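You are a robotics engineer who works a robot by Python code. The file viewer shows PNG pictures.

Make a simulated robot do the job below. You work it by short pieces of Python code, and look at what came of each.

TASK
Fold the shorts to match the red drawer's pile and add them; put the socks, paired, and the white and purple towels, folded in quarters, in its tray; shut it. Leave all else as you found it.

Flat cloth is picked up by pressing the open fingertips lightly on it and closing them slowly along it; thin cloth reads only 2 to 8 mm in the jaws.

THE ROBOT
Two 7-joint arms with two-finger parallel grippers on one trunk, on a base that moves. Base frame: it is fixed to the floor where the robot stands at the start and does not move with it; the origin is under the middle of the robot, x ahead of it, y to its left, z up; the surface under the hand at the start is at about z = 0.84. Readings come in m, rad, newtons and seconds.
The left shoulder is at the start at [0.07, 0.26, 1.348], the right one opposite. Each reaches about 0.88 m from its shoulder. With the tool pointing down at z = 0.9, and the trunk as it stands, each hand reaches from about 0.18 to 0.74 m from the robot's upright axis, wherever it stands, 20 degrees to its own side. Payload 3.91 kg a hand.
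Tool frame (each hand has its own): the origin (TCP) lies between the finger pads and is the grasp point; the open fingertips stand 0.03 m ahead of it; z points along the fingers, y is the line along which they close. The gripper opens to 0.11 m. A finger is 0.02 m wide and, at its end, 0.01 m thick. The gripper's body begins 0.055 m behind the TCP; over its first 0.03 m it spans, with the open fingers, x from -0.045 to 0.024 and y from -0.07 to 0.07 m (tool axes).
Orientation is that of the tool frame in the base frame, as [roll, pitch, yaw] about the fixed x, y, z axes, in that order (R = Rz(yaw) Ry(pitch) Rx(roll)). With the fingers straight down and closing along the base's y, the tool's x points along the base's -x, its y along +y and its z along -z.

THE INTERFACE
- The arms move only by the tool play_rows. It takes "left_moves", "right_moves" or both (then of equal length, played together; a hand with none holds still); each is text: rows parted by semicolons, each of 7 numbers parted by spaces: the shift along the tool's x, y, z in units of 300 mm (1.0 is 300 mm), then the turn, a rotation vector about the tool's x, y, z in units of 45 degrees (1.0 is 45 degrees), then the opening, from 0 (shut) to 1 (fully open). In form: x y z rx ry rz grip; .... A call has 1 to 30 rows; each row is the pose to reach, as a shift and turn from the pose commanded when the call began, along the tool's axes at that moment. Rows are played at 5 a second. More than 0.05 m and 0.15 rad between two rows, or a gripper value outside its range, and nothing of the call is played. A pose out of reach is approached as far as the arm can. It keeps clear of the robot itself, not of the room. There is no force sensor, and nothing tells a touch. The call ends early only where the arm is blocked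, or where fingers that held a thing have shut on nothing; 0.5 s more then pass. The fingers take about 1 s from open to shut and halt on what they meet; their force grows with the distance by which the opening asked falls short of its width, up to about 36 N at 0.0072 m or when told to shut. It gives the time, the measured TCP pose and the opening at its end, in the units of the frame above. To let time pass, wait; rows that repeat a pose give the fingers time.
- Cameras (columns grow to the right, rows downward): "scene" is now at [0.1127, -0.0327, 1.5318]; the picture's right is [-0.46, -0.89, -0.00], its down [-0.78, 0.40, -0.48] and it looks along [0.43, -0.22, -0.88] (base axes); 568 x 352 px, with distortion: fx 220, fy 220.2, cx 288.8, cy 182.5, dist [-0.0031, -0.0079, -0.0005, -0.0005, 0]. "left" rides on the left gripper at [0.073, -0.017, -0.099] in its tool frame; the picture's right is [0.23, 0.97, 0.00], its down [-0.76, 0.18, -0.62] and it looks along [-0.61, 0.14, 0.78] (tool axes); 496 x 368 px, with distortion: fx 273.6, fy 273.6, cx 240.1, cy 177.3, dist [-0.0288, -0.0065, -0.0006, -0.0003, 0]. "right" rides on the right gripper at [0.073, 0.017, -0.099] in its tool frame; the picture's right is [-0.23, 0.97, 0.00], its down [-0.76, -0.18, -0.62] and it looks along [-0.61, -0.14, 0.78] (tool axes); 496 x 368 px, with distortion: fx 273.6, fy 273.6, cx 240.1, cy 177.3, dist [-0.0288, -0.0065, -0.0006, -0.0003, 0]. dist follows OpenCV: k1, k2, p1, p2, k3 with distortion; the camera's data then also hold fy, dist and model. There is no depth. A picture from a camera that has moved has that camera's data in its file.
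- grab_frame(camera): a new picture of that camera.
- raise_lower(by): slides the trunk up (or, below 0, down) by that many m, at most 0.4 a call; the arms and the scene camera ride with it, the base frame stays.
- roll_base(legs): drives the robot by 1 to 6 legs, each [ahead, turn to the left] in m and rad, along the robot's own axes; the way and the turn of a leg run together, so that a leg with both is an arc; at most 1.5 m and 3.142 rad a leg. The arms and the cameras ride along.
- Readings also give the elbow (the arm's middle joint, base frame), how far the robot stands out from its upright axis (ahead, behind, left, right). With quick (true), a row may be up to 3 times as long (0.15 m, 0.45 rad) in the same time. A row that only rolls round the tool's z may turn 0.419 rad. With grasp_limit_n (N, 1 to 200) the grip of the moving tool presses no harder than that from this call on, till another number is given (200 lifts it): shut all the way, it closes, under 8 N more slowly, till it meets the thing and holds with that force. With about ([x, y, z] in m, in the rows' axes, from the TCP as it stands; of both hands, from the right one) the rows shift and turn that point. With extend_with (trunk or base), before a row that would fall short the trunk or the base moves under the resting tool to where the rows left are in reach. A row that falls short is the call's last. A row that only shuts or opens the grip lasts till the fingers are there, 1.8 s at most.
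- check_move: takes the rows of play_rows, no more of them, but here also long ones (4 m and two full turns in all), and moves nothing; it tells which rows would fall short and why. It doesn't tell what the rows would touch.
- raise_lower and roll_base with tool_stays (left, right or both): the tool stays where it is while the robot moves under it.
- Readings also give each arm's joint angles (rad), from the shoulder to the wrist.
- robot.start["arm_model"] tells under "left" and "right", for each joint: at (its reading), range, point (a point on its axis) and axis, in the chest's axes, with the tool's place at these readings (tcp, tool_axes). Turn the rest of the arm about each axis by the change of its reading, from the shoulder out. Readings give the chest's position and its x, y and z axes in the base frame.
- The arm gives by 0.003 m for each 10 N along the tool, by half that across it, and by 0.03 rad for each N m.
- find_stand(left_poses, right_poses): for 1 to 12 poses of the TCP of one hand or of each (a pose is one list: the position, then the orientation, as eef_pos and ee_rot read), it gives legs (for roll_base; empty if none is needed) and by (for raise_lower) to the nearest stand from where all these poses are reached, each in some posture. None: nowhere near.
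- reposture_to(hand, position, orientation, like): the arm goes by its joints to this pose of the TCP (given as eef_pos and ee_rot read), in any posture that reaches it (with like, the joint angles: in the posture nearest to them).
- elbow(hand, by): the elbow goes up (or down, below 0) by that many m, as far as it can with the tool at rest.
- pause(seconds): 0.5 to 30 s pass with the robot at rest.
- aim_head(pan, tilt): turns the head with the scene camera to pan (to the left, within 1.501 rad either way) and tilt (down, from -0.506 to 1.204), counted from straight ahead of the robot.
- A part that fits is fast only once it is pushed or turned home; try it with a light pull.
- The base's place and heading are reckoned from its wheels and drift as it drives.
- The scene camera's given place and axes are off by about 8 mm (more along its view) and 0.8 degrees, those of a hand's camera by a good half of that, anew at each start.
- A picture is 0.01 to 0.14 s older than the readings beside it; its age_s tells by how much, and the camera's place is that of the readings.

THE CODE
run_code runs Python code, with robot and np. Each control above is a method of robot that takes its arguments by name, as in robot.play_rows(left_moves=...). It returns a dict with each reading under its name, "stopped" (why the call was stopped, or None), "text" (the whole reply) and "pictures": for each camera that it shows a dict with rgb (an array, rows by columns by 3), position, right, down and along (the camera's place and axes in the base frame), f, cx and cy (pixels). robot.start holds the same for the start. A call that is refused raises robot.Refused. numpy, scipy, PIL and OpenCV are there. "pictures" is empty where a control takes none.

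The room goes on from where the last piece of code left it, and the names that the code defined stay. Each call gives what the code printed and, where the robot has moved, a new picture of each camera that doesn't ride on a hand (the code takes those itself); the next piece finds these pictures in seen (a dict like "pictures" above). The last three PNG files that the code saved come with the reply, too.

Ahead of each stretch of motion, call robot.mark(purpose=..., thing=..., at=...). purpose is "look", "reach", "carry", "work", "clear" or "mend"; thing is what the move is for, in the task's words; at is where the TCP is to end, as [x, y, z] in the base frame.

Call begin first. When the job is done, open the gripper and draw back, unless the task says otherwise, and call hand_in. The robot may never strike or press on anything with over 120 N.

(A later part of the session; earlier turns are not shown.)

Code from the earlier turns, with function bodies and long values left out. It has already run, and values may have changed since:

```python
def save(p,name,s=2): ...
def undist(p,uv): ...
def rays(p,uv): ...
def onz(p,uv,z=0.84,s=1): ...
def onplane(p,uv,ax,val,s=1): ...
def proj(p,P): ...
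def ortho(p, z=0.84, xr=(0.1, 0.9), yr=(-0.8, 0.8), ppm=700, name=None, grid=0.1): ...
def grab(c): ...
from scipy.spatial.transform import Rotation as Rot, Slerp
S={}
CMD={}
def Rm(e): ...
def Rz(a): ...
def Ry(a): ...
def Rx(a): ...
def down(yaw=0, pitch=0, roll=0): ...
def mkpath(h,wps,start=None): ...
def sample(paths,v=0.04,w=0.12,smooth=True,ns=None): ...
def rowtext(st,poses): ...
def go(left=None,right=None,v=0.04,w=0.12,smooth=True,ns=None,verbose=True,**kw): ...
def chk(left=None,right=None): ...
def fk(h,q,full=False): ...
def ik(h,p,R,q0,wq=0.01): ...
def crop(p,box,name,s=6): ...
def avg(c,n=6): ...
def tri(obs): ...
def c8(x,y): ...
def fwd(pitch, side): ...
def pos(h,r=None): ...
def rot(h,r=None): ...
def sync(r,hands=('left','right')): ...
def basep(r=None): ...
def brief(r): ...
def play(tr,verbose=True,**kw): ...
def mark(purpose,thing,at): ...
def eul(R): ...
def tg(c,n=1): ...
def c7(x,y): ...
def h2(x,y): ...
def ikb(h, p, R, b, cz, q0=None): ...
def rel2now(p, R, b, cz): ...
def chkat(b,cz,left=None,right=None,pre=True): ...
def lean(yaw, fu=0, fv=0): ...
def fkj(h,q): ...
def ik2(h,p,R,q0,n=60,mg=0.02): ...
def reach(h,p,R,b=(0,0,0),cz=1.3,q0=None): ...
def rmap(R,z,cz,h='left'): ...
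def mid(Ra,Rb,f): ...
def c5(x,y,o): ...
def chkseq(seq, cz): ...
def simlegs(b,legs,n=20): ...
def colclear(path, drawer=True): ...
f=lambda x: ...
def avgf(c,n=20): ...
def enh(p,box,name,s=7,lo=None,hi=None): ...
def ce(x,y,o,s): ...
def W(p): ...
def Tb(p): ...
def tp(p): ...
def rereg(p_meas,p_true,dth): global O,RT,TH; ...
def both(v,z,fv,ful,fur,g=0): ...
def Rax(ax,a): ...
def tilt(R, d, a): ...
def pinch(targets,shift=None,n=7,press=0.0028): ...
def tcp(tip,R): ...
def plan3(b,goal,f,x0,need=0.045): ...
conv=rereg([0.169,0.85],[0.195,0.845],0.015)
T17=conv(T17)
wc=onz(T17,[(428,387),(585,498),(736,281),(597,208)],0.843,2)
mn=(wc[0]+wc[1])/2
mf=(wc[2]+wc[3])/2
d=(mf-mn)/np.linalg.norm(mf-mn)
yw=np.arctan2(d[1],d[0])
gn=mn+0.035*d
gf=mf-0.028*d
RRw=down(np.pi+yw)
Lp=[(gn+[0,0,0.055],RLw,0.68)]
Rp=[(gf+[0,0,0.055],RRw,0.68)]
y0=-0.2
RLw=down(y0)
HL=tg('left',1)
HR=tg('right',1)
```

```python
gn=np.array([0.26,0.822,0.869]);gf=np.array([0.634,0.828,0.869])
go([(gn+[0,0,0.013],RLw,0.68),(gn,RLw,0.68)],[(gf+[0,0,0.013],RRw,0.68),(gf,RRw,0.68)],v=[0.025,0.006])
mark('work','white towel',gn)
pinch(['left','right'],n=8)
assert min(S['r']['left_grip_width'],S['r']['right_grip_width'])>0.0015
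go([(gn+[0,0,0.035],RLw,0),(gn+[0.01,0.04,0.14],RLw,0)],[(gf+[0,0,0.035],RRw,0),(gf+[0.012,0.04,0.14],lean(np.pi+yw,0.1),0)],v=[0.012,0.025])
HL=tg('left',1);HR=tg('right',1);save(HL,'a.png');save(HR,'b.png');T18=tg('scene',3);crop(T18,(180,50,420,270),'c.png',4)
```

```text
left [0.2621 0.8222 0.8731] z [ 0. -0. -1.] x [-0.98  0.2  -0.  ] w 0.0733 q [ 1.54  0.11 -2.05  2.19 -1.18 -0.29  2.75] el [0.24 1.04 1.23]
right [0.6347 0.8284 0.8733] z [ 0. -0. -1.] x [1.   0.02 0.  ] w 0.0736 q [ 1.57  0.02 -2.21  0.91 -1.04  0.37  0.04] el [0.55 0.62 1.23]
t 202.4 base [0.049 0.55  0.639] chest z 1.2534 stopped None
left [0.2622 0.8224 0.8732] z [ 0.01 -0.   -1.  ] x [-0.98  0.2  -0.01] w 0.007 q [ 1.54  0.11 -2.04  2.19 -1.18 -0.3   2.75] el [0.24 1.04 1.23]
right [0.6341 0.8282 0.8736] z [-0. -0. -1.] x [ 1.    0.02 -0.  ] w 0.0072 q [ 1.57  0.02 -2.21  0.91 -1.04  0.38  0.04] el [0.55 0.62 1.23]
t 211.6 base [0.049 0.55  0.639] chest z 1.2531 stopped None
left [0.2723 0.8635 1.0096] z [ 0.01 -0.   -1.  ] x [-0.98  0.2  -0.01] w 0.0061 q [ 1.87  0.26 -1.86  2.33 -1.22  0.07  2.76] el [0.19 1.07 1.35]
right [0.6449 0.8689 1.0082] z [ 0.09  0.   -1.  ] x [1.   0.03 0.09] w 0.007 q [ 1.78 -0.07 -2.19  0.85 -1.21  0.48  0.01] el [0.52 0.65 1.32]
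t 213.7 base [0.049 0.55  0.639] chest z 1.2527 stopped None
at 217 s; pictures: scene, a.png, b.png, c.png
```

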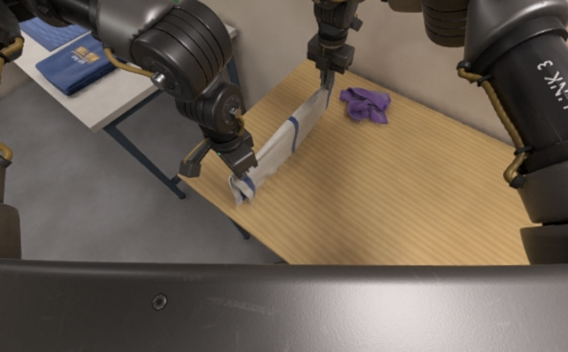

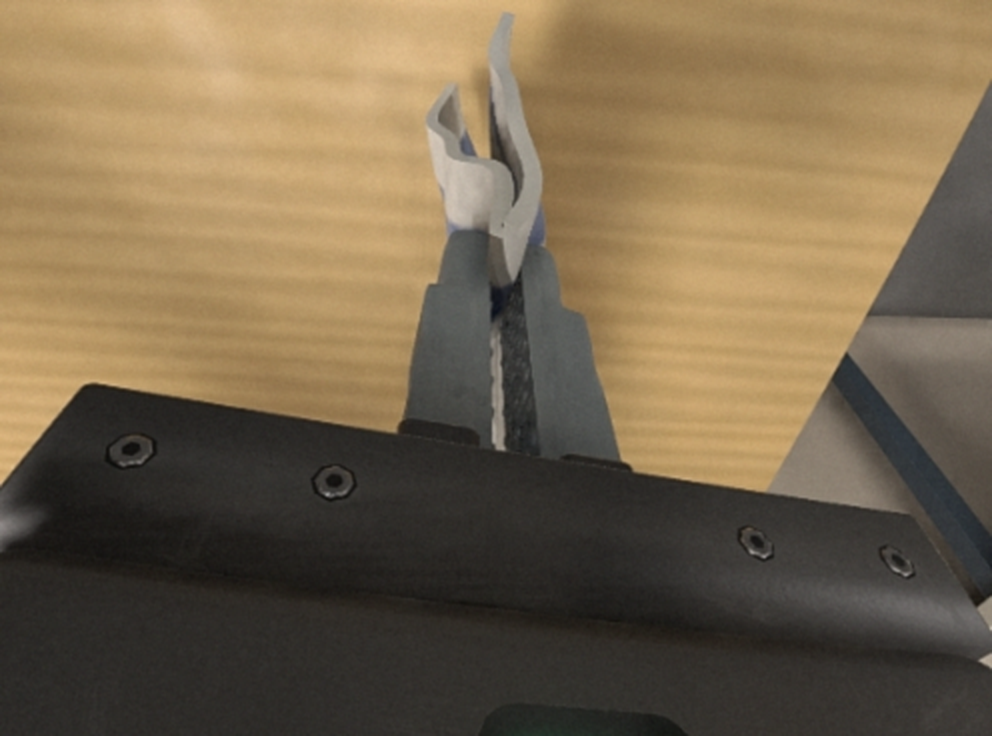

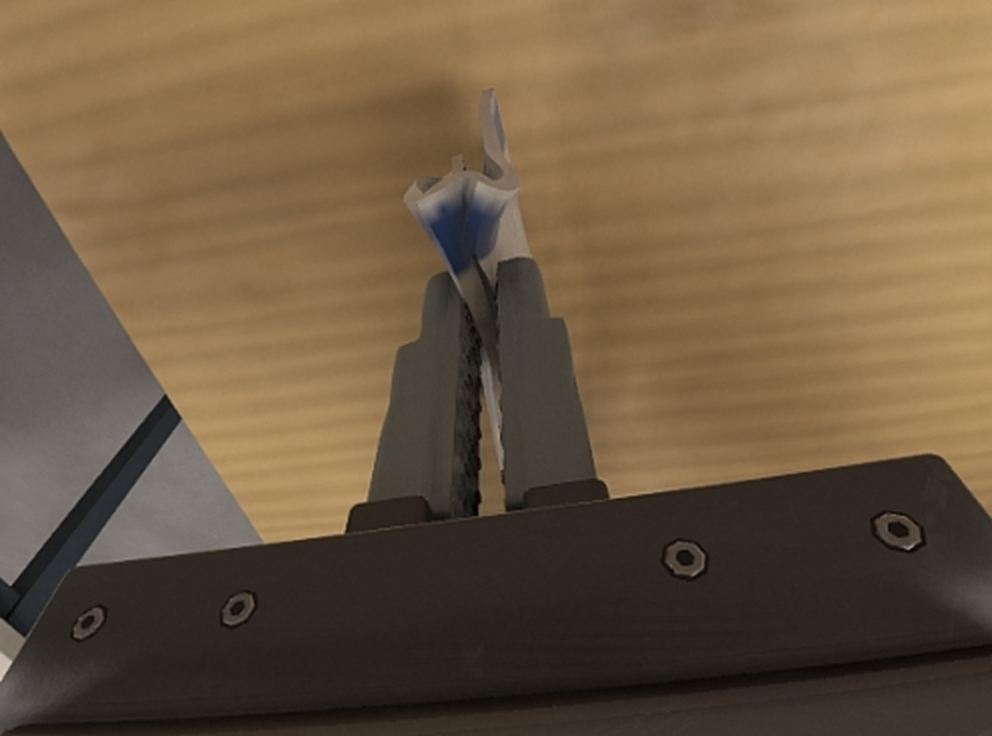

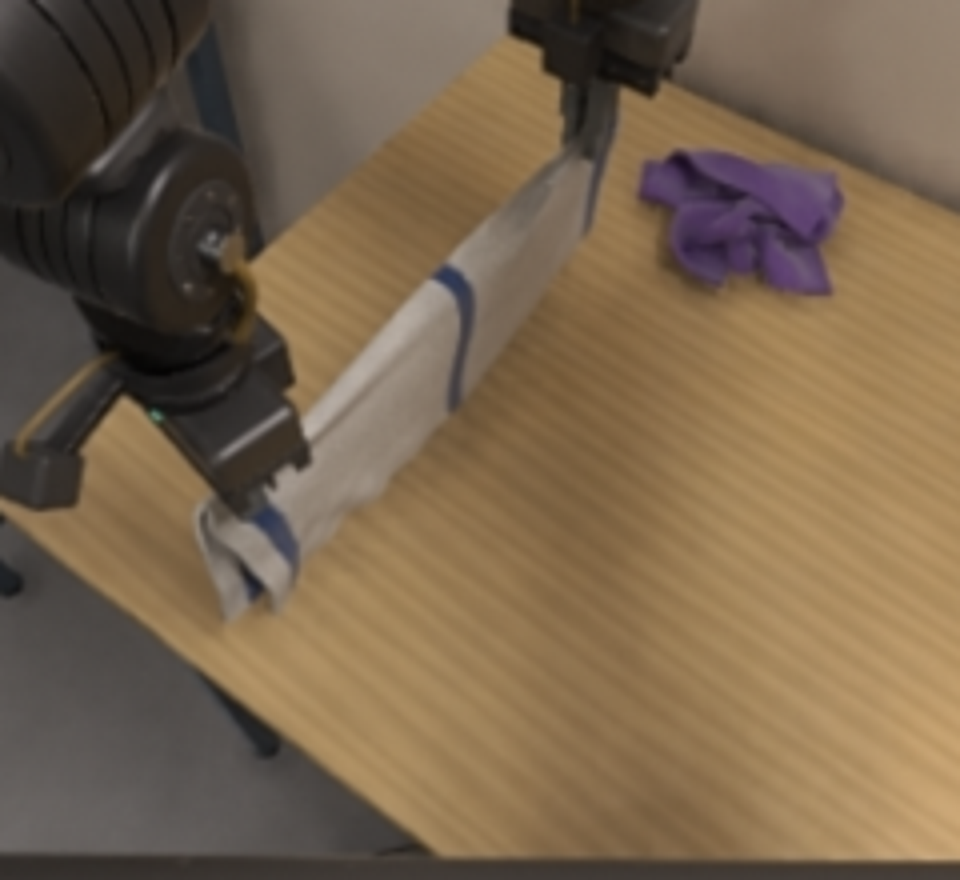

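```python
def wp(v,z,fv,g=0,du=0.0):
    Ra=lean(y0-0.03,0,fv*0.7);Rb=lean(np.pi+yw,0.05,fv)
    return (tcp([0.275+du,v,z],Ra),Ra,g),(tcp([0.65+du,v+0.006,z],Rb),Rb,g)
seg=[wp(0.858,0.953,0.05),wp(0.822,0.925,0.15,0,0.005),wp(0.785,0.892,0.25,0,0.012),wp(0.755,0.858,0.3,0,0.015)]
rel=[wp(0.752,0.858,0.3,0.25,0.015),wp(0.722,0.864,0.2,0.28,0.018)]
t=chk([a for a,c in seg+rel],[c for a,c in seg+rel])
```

```text
every row is in reach
at 217 s; pictures: scene
```

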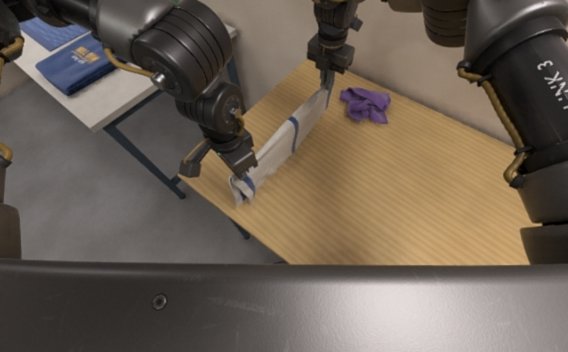

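```python
mark('work','white towel',seg[-1][0][0])
go([a for a,c in seg],[c for a,c in seg],v=0.016)
HL=tg('left',1);HR=tg('right',1);save(HL,'a.png');save(HR,'b.png');T18=tg('scene',3);crop(T18,(180,50,420,270),'c.png',4)
```

```text
left [0.2945 0.7492 0.8867] z [-0.    0.21 -0.98] x [-0.97  0.23  0.05] w 0.0061 q [ 1.52 -0.26 -1.96  2.04 -1.46 -0.19  3.  ] el [0.31 0.91 1.23]
right [0.6647 0.7517 0.8848] z [ 0.05  0.29 -0.95] x [1.   0.01 0.05] w 0.007 q [ 1.6   0.49 -2.07  1.48 -0.79 -0.    0.06] el [0.63 0.47 1.25]
t 220.1 base [0.049 0.55  0.639] chest z 1.253 stopped None
at 220 s; pictures: scene, a.png, b.png, c.png
```

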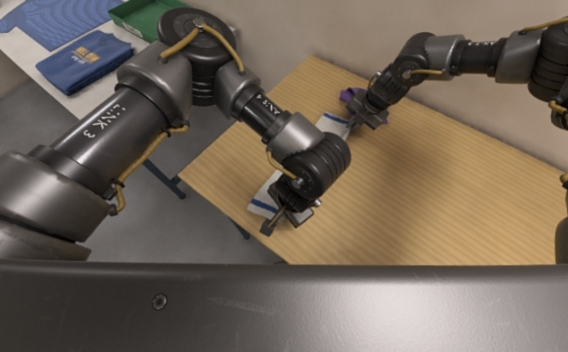

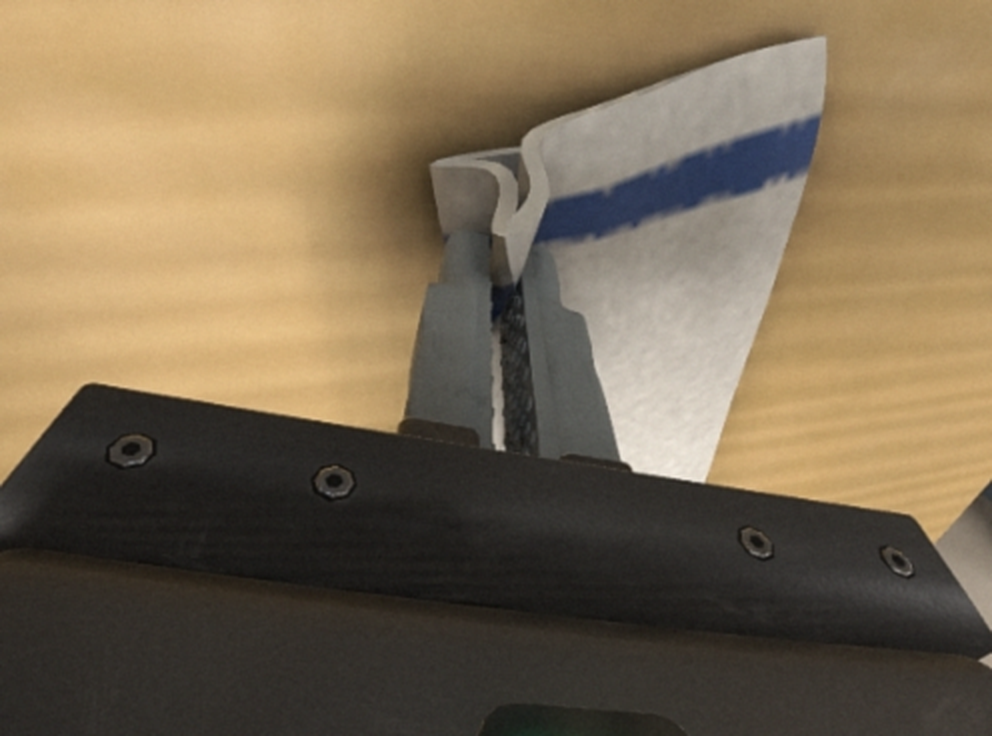

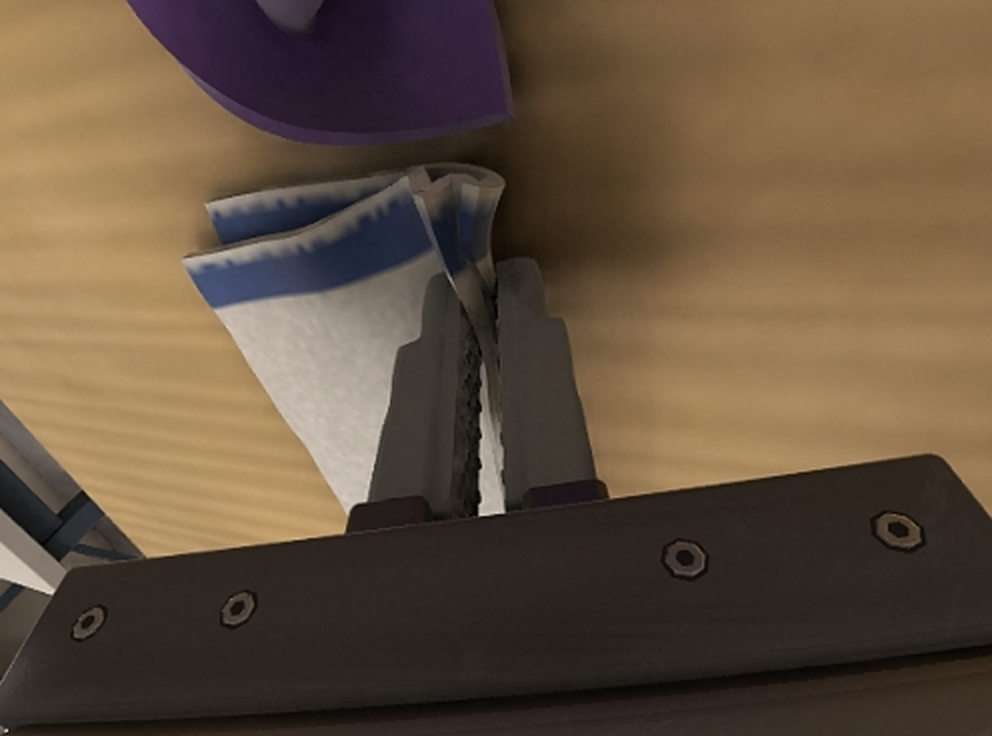

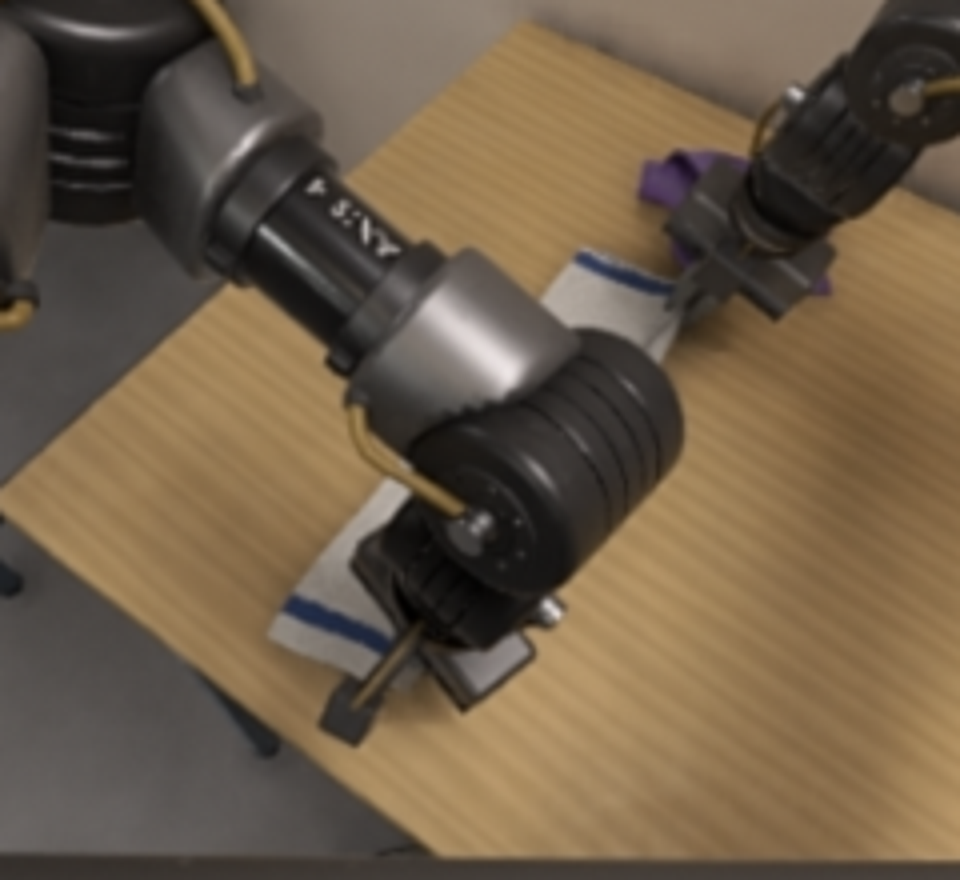

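```python
Lp=[a for a,c in rel]+[([0.30,0.73,0.95],lean(-0.35,0,0.05),0.4),([0.18,1.0,1.0],down(-0.5),0.6)]
Rp=[c for a,c in rel]+[([0.65,0.71,0.95],lean(np.pi-0.2,0,0.1),0.4),([0.485,0.76,0.965],down(np.pi/2),0.73)]
t=chk(Lp,Rp)
assert 'every row' in t['text']
mark('clear','white towel',Rp[-1][0])
go(Lp,Rp,v=[0.01,0.012,0.03,0.04],ns=[3,0,0,0])
HR=tg('right',1);save(HR,'b.png');T18=tg('scene',4);ortho(T18,z=0.846,xr=(0.15,0.8),yr=(0.55,1.0),ppm=1500,name='c.png',grid=0.05)
ortho(HR,z=0.847,xr=(0.2,0.75),yr=(0.6,1.0),ppm=1800,name='a.png',grid=0.02)
```

```text
every row is in reach
left [0.1816 1.0015 0.9984] z [-0.  0. -1.] x [-0.88  0.48  0.  ] w 0.0661 q [ 1.9   0.77 -2.    2.41 -1.26  0.02  2.02] el [0.03 1.16 1.34]
right [0.4854 0.7615 0.9643] z [-0.01 -0.   -1.  ] x [ 0. -1.  0.] w 0.0801 q [ 1.74  0.22 -1.92  1.83 -1.23  0.09  2.24] el [0.59 0.56 1.31]
t 225.8 base [0.049 0.55  0.639] chest z 1.2519 stopped None
at 226 s; pictures: scene, b.png, c.png, a.png
```

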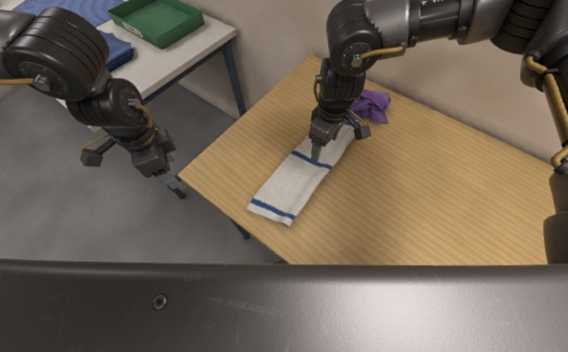

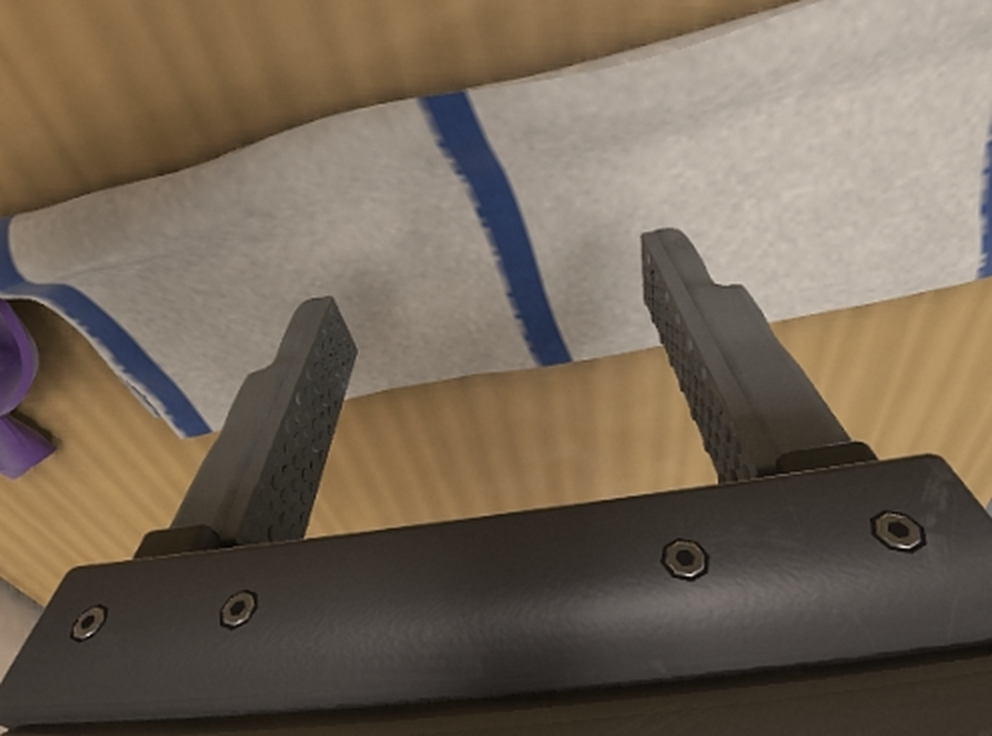

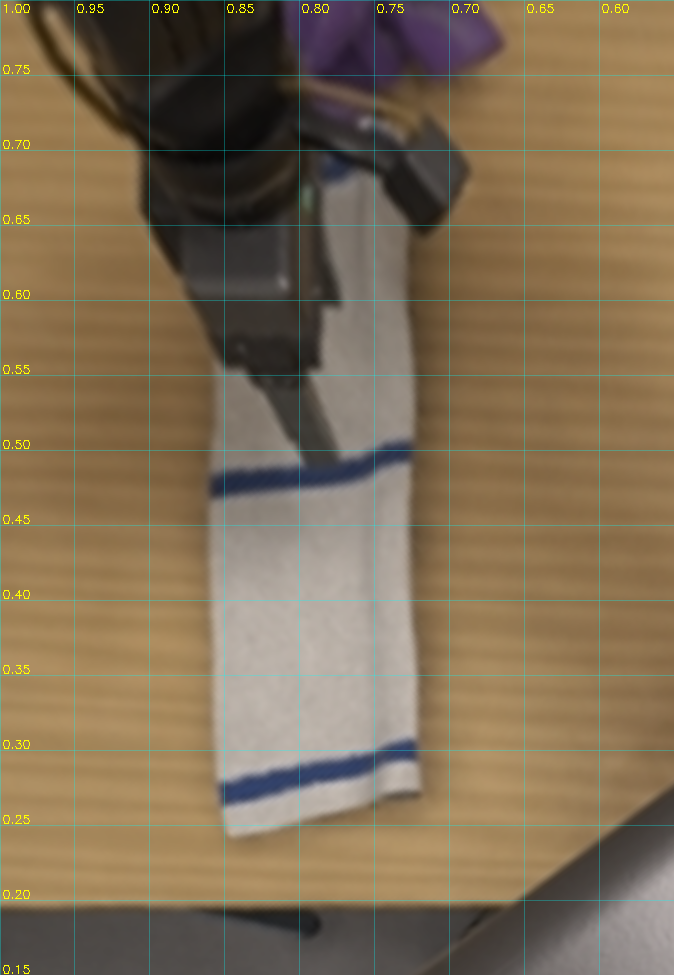

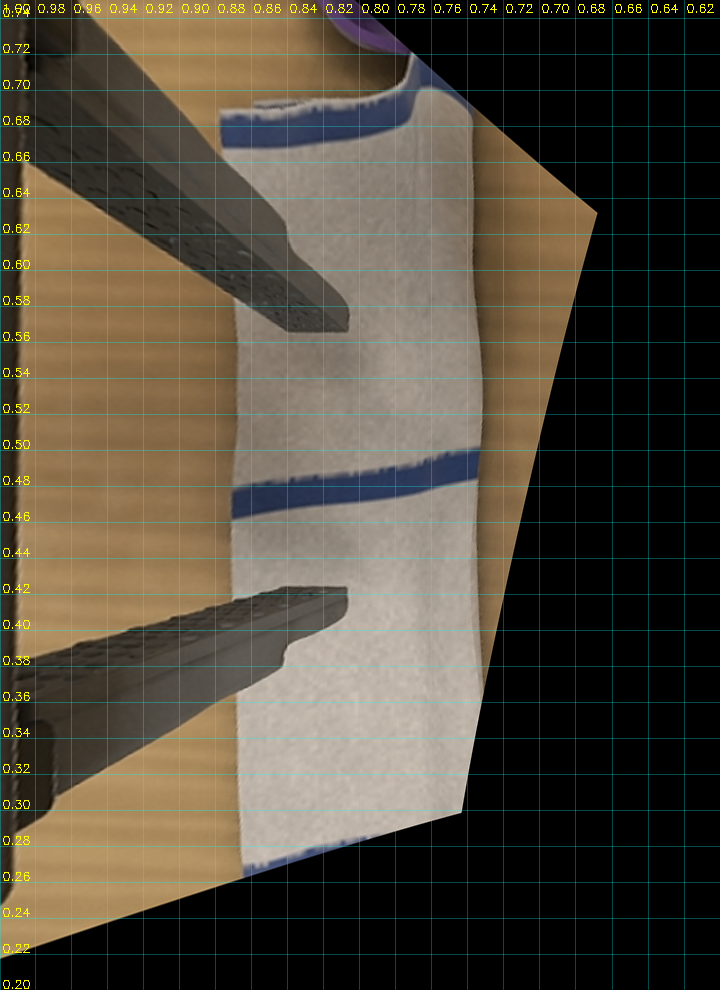

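```python
Rh=down(np.pi/2);g=np.array([0.477,0.799,0.8725])
mark('reach','white towel',g)
go(None,[(g+[0,0,0.015],Rh,0.75),(g,Rh,0.75)],v=[0.03,0.006])
mark('work','white towel',g)
pinch(['right'],n=8)
assert S['r']['right_grip_width']>0.008
mark('carry','white towel',[0.47,0.76,1.11])
go(None,[(g+[0,0,0.04],Rh,0),([0.477,0.795,1.05],Rh,0),([0.47,0.76,1.11],Rh,0)],v=[0.012,0.03,0.03])
HR=tg('right',1);save(HR,'b.png');T18=tg('scene',3);crop(T18,(200,20,460,260),'a.png',4)
```

```text
left [0.1809 1.0013 0.9988] z [ 0.  0. -1.] x [-0.88  0.48  0.  ] w 0.0661 q [ 1.9   0.77 -2.    2.4  -1.26  0.01  2.02] el [0.03 1.16 1.34]
right [0.4765 0.8008 0.8761] z [ 0.  0. -1.] x [ 0. -1. -0.] w 0.0805 q [ 1.57  0.09 -2.    1.58 -1.13 -0.    2.13] el [0.56 0.61 1.24]
t 227.3 base [0.049 0.55  0.639] chest z 1.2536 stopped None
left [0.1814 1.0015 0.9988] z [ 0.  0. -1.] x [-0.88  0.48  0.  ] w 0.0661 q [ 1.9   0.77 -2.    2.4  -1.26  0.01  2.02] el [0.03 1.16 1.34]
right [0.478  0.8012 0.8765] z [-0. -0. -1.] x [-0. -1.  0.] w 0.0095 q [ 1.57  0.09 -2.    1.57 -1.14  0.    2.13] el [0.56 0.61 1.24]
t 231.7 base [0.049 0.55  0.639] chest z 1.2535 stopped None
left [0.1818 1.002  0.9986] z [ 0.  0. -1.] x [-0.88  0.48  0.  ] w 0.0661 q [ 1.9   0.77 -2.    2.41 -1.26  0.02  2.02] el [0.03 1.16 1.34]
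right [0.471  0.7601 1.1091] z [-0. -0. -1.] x [-0. -1.  0.] w 0.0092 q [ 2.08  0.22 -1.87  1.91 -1.23  0.42  2.32] el [0.55 0.54 1.43]
t 235.2 base [0.049 0.55  0.639] chest z 1.252 stopped None
at 238 s; pictures: scene, b.png, a.png
```

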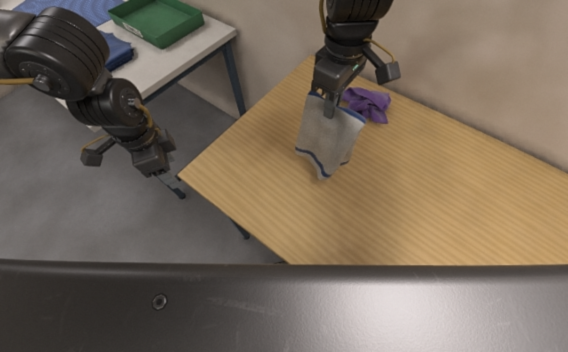

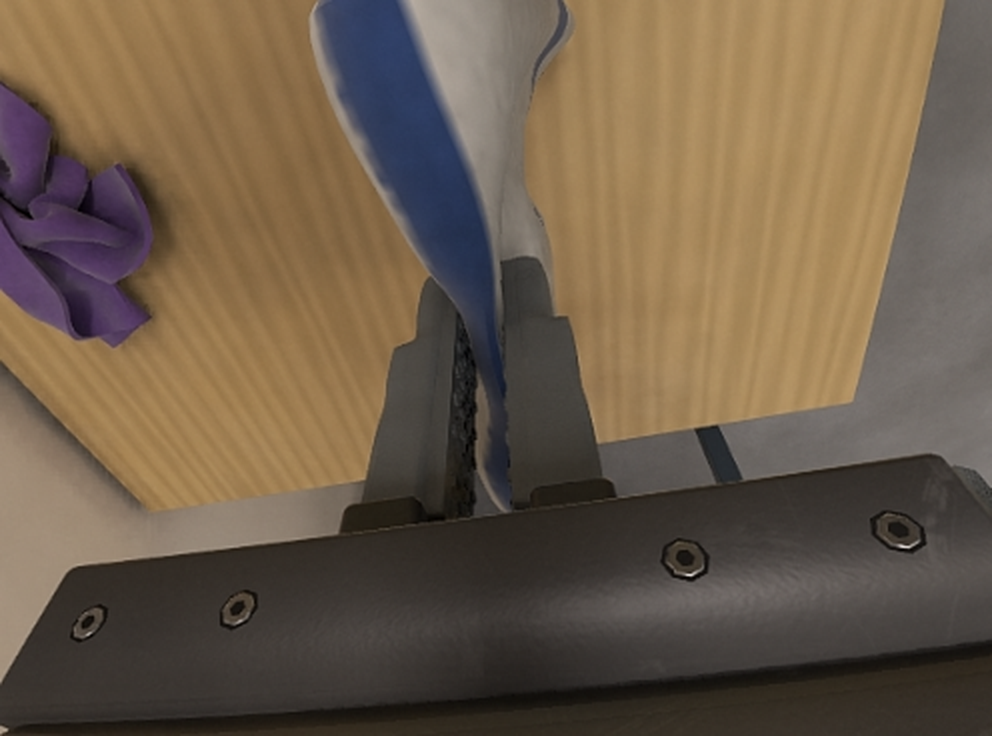

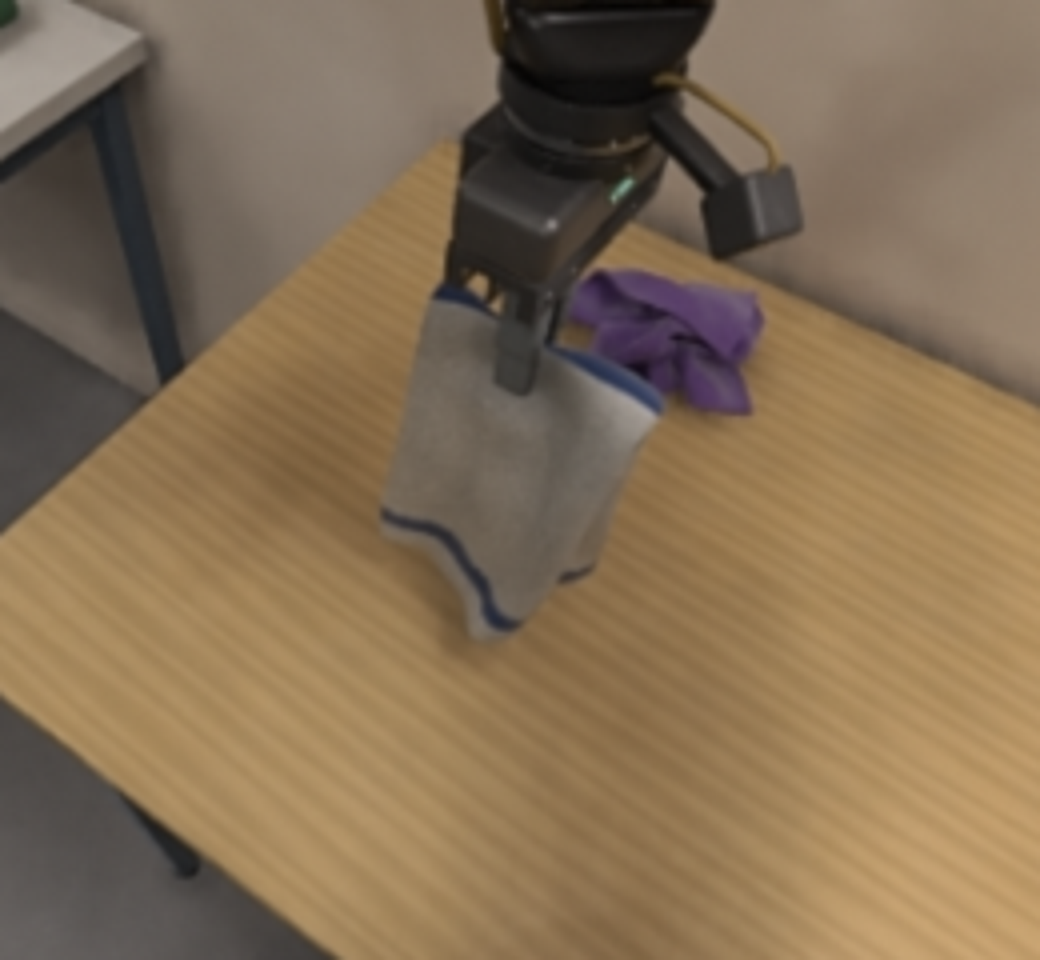

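```python
b=basep()
legs=plan3(b,np.array([-0.03,0.08,-1.45]),lambda x:[[x[0],x[1]],[0,x[2]],[x[3],x[4]]],[-0.09,-0.6,-1.6,0.43,0.1],need=0.06)
mark('carry','white towel',[-0.115,-0.5,1.11])
r=robot.roll_base(legs=legs);print(r['stopped']);sync(r);brief(r)
T19=tg('scene',4);save(T19,'a.png');ortho(T19,z=0.717,xr=(-0.3,0.35),yr=(-0.75,-0.1),ppm=1400,name='c.png',grid=0.05)
```

```text
[[-0.117, -0.618], [0.0, -1.577], [0.434, 0.106]] [-0.03  0.08 -1.45] [0.081 0.123 0.179] [0.081 0.123 0.215]
None
left [ 0.2296 -0.2841  0.9982] z [ 0.  0. -1.] x [0.89 0.45 0.  ] w 0.0661 q [ 1.9   0.77 -2.    2.41 -1.27  0.02  2.02] el [ 0.45 -0.24  1.34]
right [-0.1338 -0.3868  1.1084] z [ 0.  0. -1.] x [-0.83  0.56  0.  ] w 0.0092 q [ 2.08  0.22 -1.87  1.91 -1.23  0.41  2.32] el [-0.36 -0.33  1.43]
t 246.4 base [-0.066  0.084 -1.535] chest z 1.252 stopped None
at 249 s; pictures: scene, a.png, c.png
```

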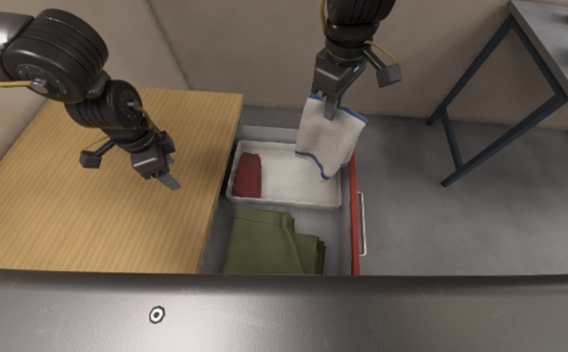

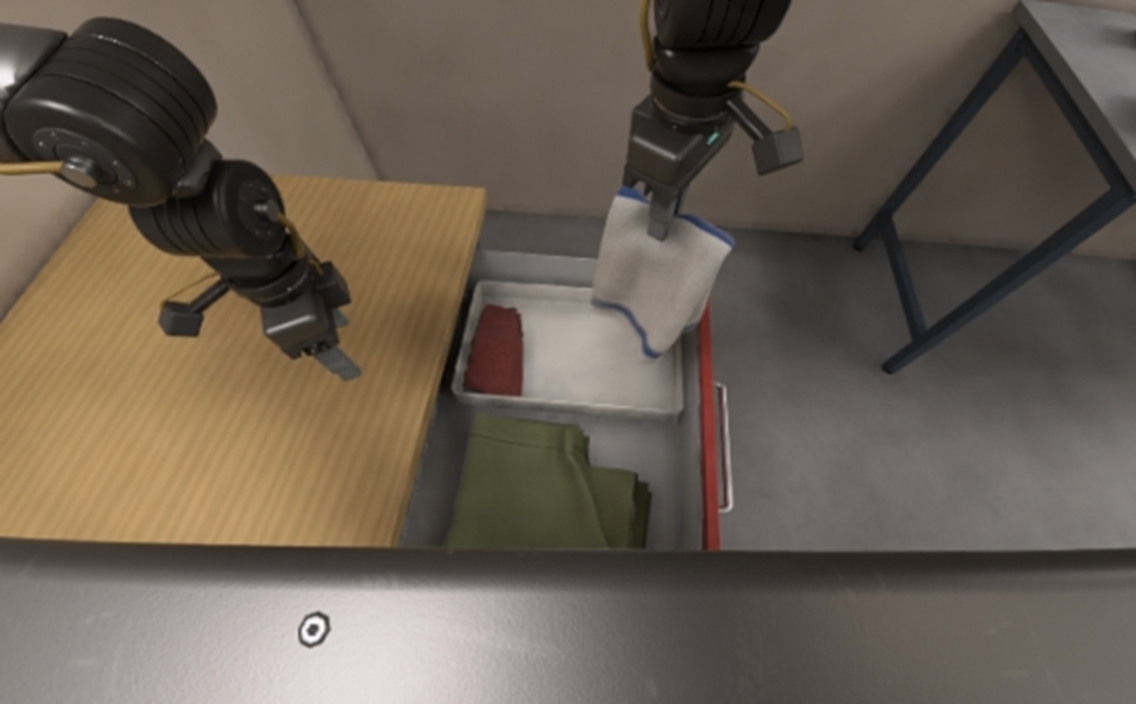

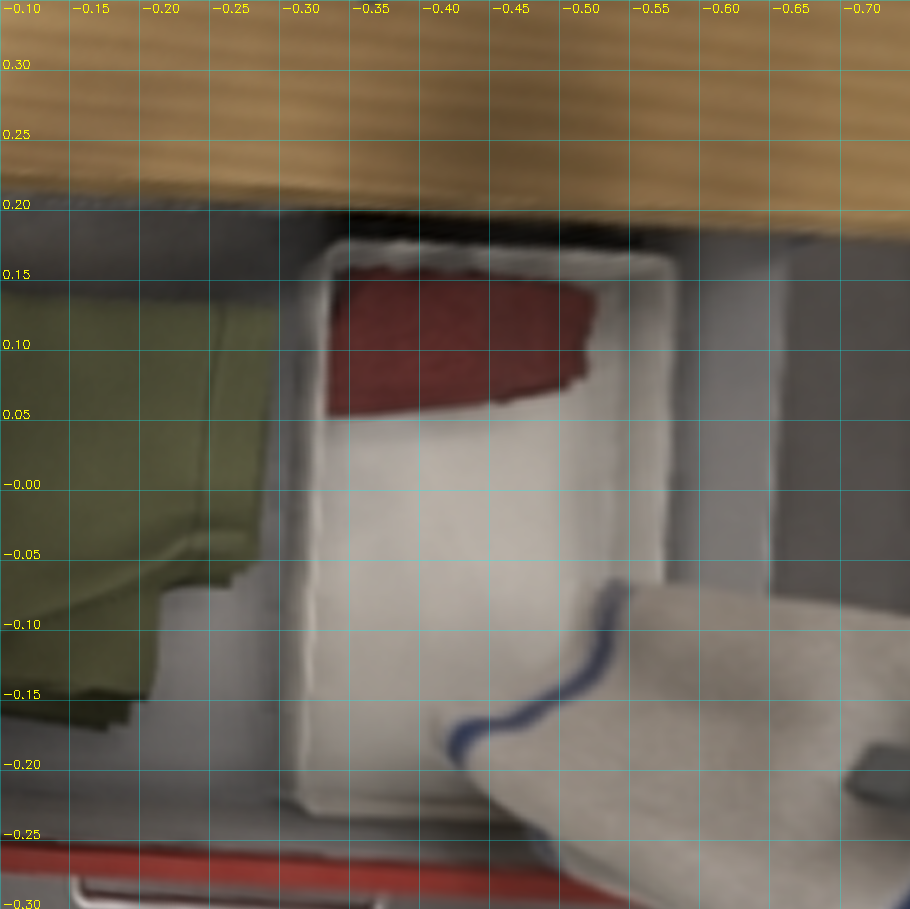

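```python
e=onz(T19,[(486,188),(392,542)],0.84,2);print(e)
dth=-np.arctan2(e[1,0]-e[0,0],e[1,1]-e[0,1]);print(dth)
conv=rereg(e[0],[0.198,-0.695],dth);T19=conv(T19);print(basep(),CMD['right'][0])
print('rim',onz(T19,[(452,395),(478,281),(682,414)],0.717,2).round(3).tolist(),'socks',onz(T19,[(522,395),(518,310)],0.675,2).round(3).tolist(),'front',onz(T19,[(704,500),(700,330)],0.806,2).round(3).tolist())
U=-0.112
Rp=[([-0.09,-0.44,1.1],down(0.5),0),([-0.10,-0.50,1.06],down(1.8),0),([U,-0.545,0.98],down(2.9),0),([U,-0.55,0.93],lean(np.pi,0,-0.1),0)]
Rd=[([U,-0.537,0.885],lean(np.pi,0,-0.15),0),([U,-0.495,0.835],lean(np.pi,0,-0.25),0),([U,-0.44,0.778],lean(np.pi,0,-0.35),0),([U,-0.375,0.728],lean(np.pi,0,-0.4),0)]
t=chk(None,Rp+Rd)
```

```text
[[ 0.14267539 -0.70636965  0.84      ]
 [ 0.17441854 -0.07615341  0.84      ]]
-0.05032613826189834
[-0.05037001  0.08410064 -1.48467386] [-0.09425028 -0.38969786  1.1084    ]
rim [[0.21, -0.317, 0.717], [0.214, -0.568, 0.717], [-0.194, -0.319, 0.717]] socks [[0.095, -0.346, 0.675], [0.132, -0.534, 0.675]] front [[-0.204, -0.159, 0.806], [-0.207, -0.436, 0.806]]
right hand would fall short: row 3, 4, 5, 6, 7, 8 (row 3: joint 5, 7 at its end (1 is at the shoulder); short by 0.026 m and 1.484 rad; another posture of the arm reaches the last pose; with extend_with the robot looks for a place from which the rows are in reach)
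at 249 s; pictures: scene
```

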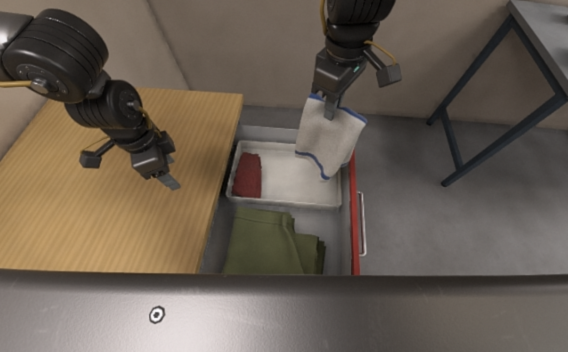

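```python
def rowtext(st,poses):
    p0,R0,_=st;rows=[];prev=np.zeros(3)
    for p,R,g in poses:
        d=R0.T@(p-p0)/0.3;a=Rot.from_matrix(R0.T@R).as_rotvec();n=np.linalg.norm(a)
        if n>1e-6:
            alt=a-2*np.pi*a/n
            if np.linalg.norm(alt-prev)<np.linalg.norm(a-prev): a=alt
        prev=a
        rows.append(' '.join('%.5f'%x for x in [*d,*(a/(np.pi/4)),min(1,max(0,g))]))
    return '; '.join(rows)
U=-0.108
Rp=[([-0.09,-0.44,1.1],down(0.5),0),([-0.09,-0.50,1.07],down(1.8),0),([U,-0.54,1.02],down(2.9),0),([U,-0.545,0.93],lean(np.pi,0,-0.1),0)]
Rd=[([U,-0.537,0.885],lean(np.pi,0,-0.15),0),([U,-0.495,0.835],lean(np.pi,0,-0.25),0),([U,-0.44,0.778],lean(np.pi,0,-0.35),0),([U,-0.375,0.728],lean(np.pi,0,-0.4),0)]
t=chk(None,Rp+Rd)
```

```text
every row is in reach
at 249 s; pictures: scene
```

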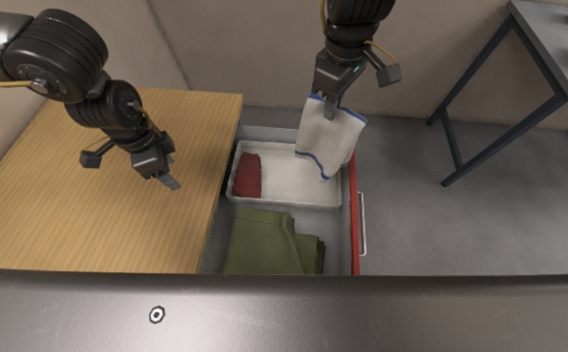

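```python
mark('carry','white towel',Rp[-1][0])
go(None,Rp,v=[0.03,0.03,0.03,0.02],w=0.145)
HR=tg('right',1);save(HR,'b.png');T20=tg('scene',3);crop(T20,(210,60,410,240),'a.png',5);save(tg('left'),'c.png')
```

```text
left [ 0.2635 -0.2679  0.9988] z [ 0. -0. -1.] x [0.87 0.5  0.  ] w 0.0661 q [ 1.91  0.77 -2.    2.41 -1.27  0.02  2.02] el [ 0.48 -0.22  1.34]
right [-0.1083 -0.5445  0.9308] z [ 0.  -0.1 -1. ] x [1. 0. 0.] w 0.0089 q [ 1.75  0.09 -2.23  1.29 -0.96  0.25 -1.8 ] el [-0.28 -0.38  1.3 ]
t 255.4 base [-0.05   0.084 -1.485] chest z 1.2514 stopped None
at 257 s; pictures: scene, b.png, a.png, c.png
```

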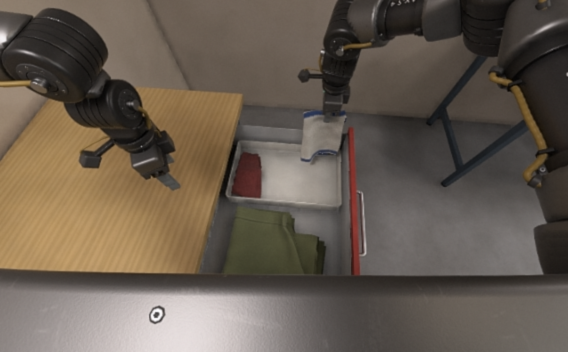

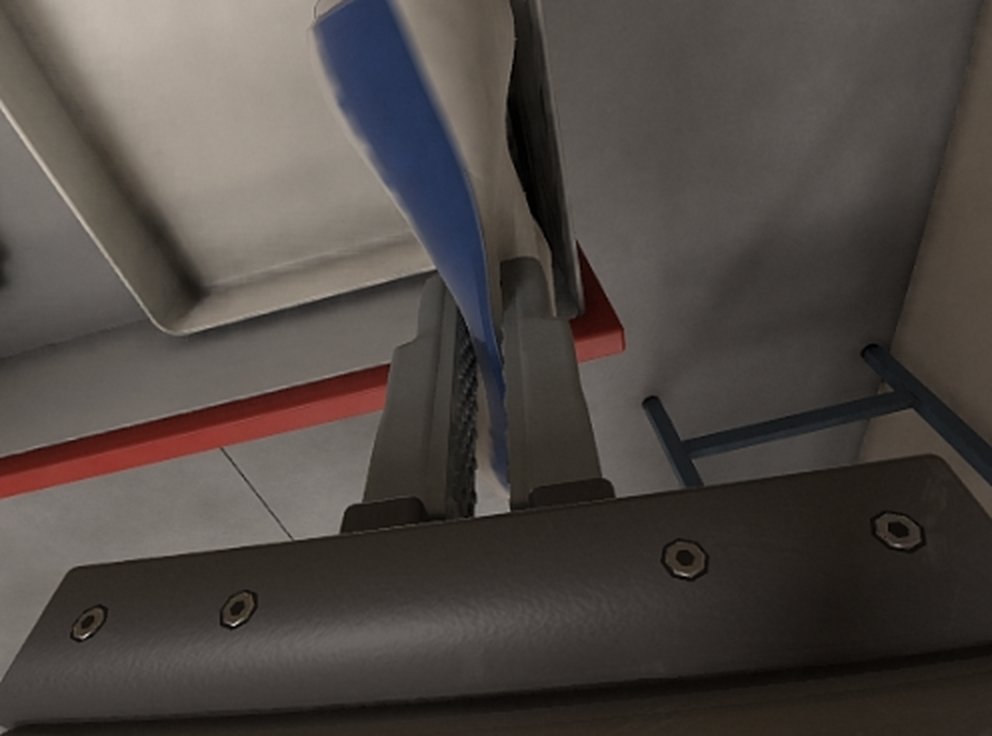

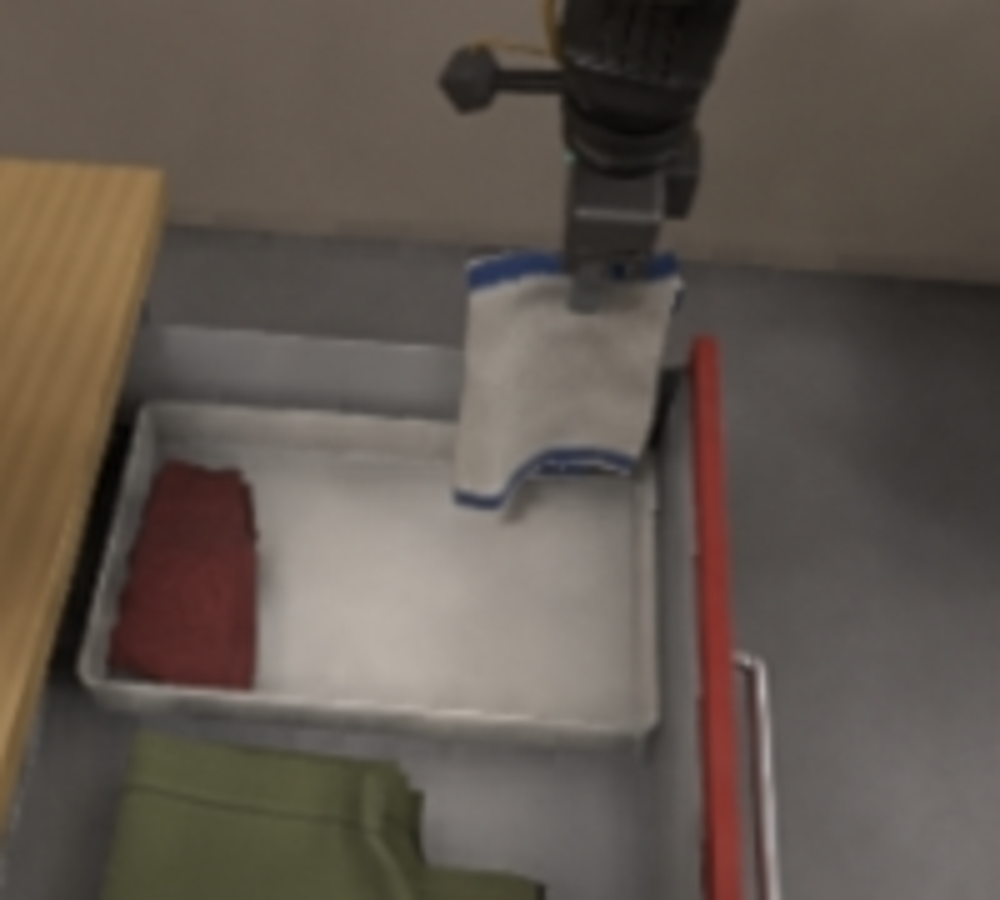

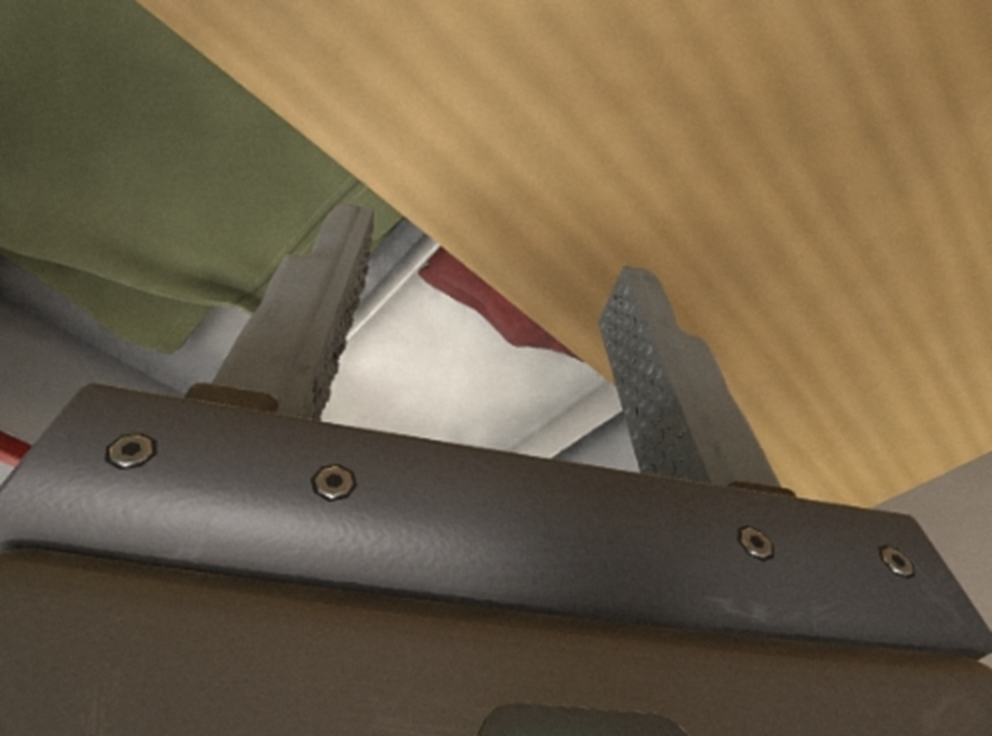

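```python
print('tray',onz(HR,[(168,333)],0.717,2),onz(HR,[(200,296)],0.667,2),'wall',onz(HR,[(583,312)],0.785,2))
Rd=[([U,-0.56,0.9],lean(np.pi,0,-0.12),0),([U,-0.55,0.878],lean(np.pi,0,-0.15),0),([U,-0.485,0.855],lean(np.pi,0,-0.25),0)]
mark('carry','white towel',Rd[-1][0])
go(None,Rd,v=0.014)
HR=tg('right',1);save(HR,'b.png');T20=tg('scene',3);crop(T20,(210,60,410,240),'a.png',5)
```

```text
tray [[-0.19478533 -0.33085985  0.717     ]] [[-0.19758762 -0.33534058  0.667     ]] wall [[-0.21031535 -0.59137173  0.785     ]]
left [ 0.2636 -0.2678  0.9987] z [ 0. -0. -1.] x [0.87 0.5  0.  ] w 0.0661 q [ 1.91  0.77 -2.    2.41 -1.27  0.03  2.02] el [ 0.48 -0.22  1.34]
right [-0.108  -0.4843  0.8559] z [-0.   -0.24 -0.97] x [ 1. -0. -0.] w 0.0089 q [ 1.62  0.14 -2.19  1.57 -0.95 -0.2  -1.61] el [-0.3  -0.39  1.25]
t 259.3 base [-0.05   0.084 -1.485] chest z 1.2491 stopped None
at 260 s; pictures: scene, b.png, a.png
```

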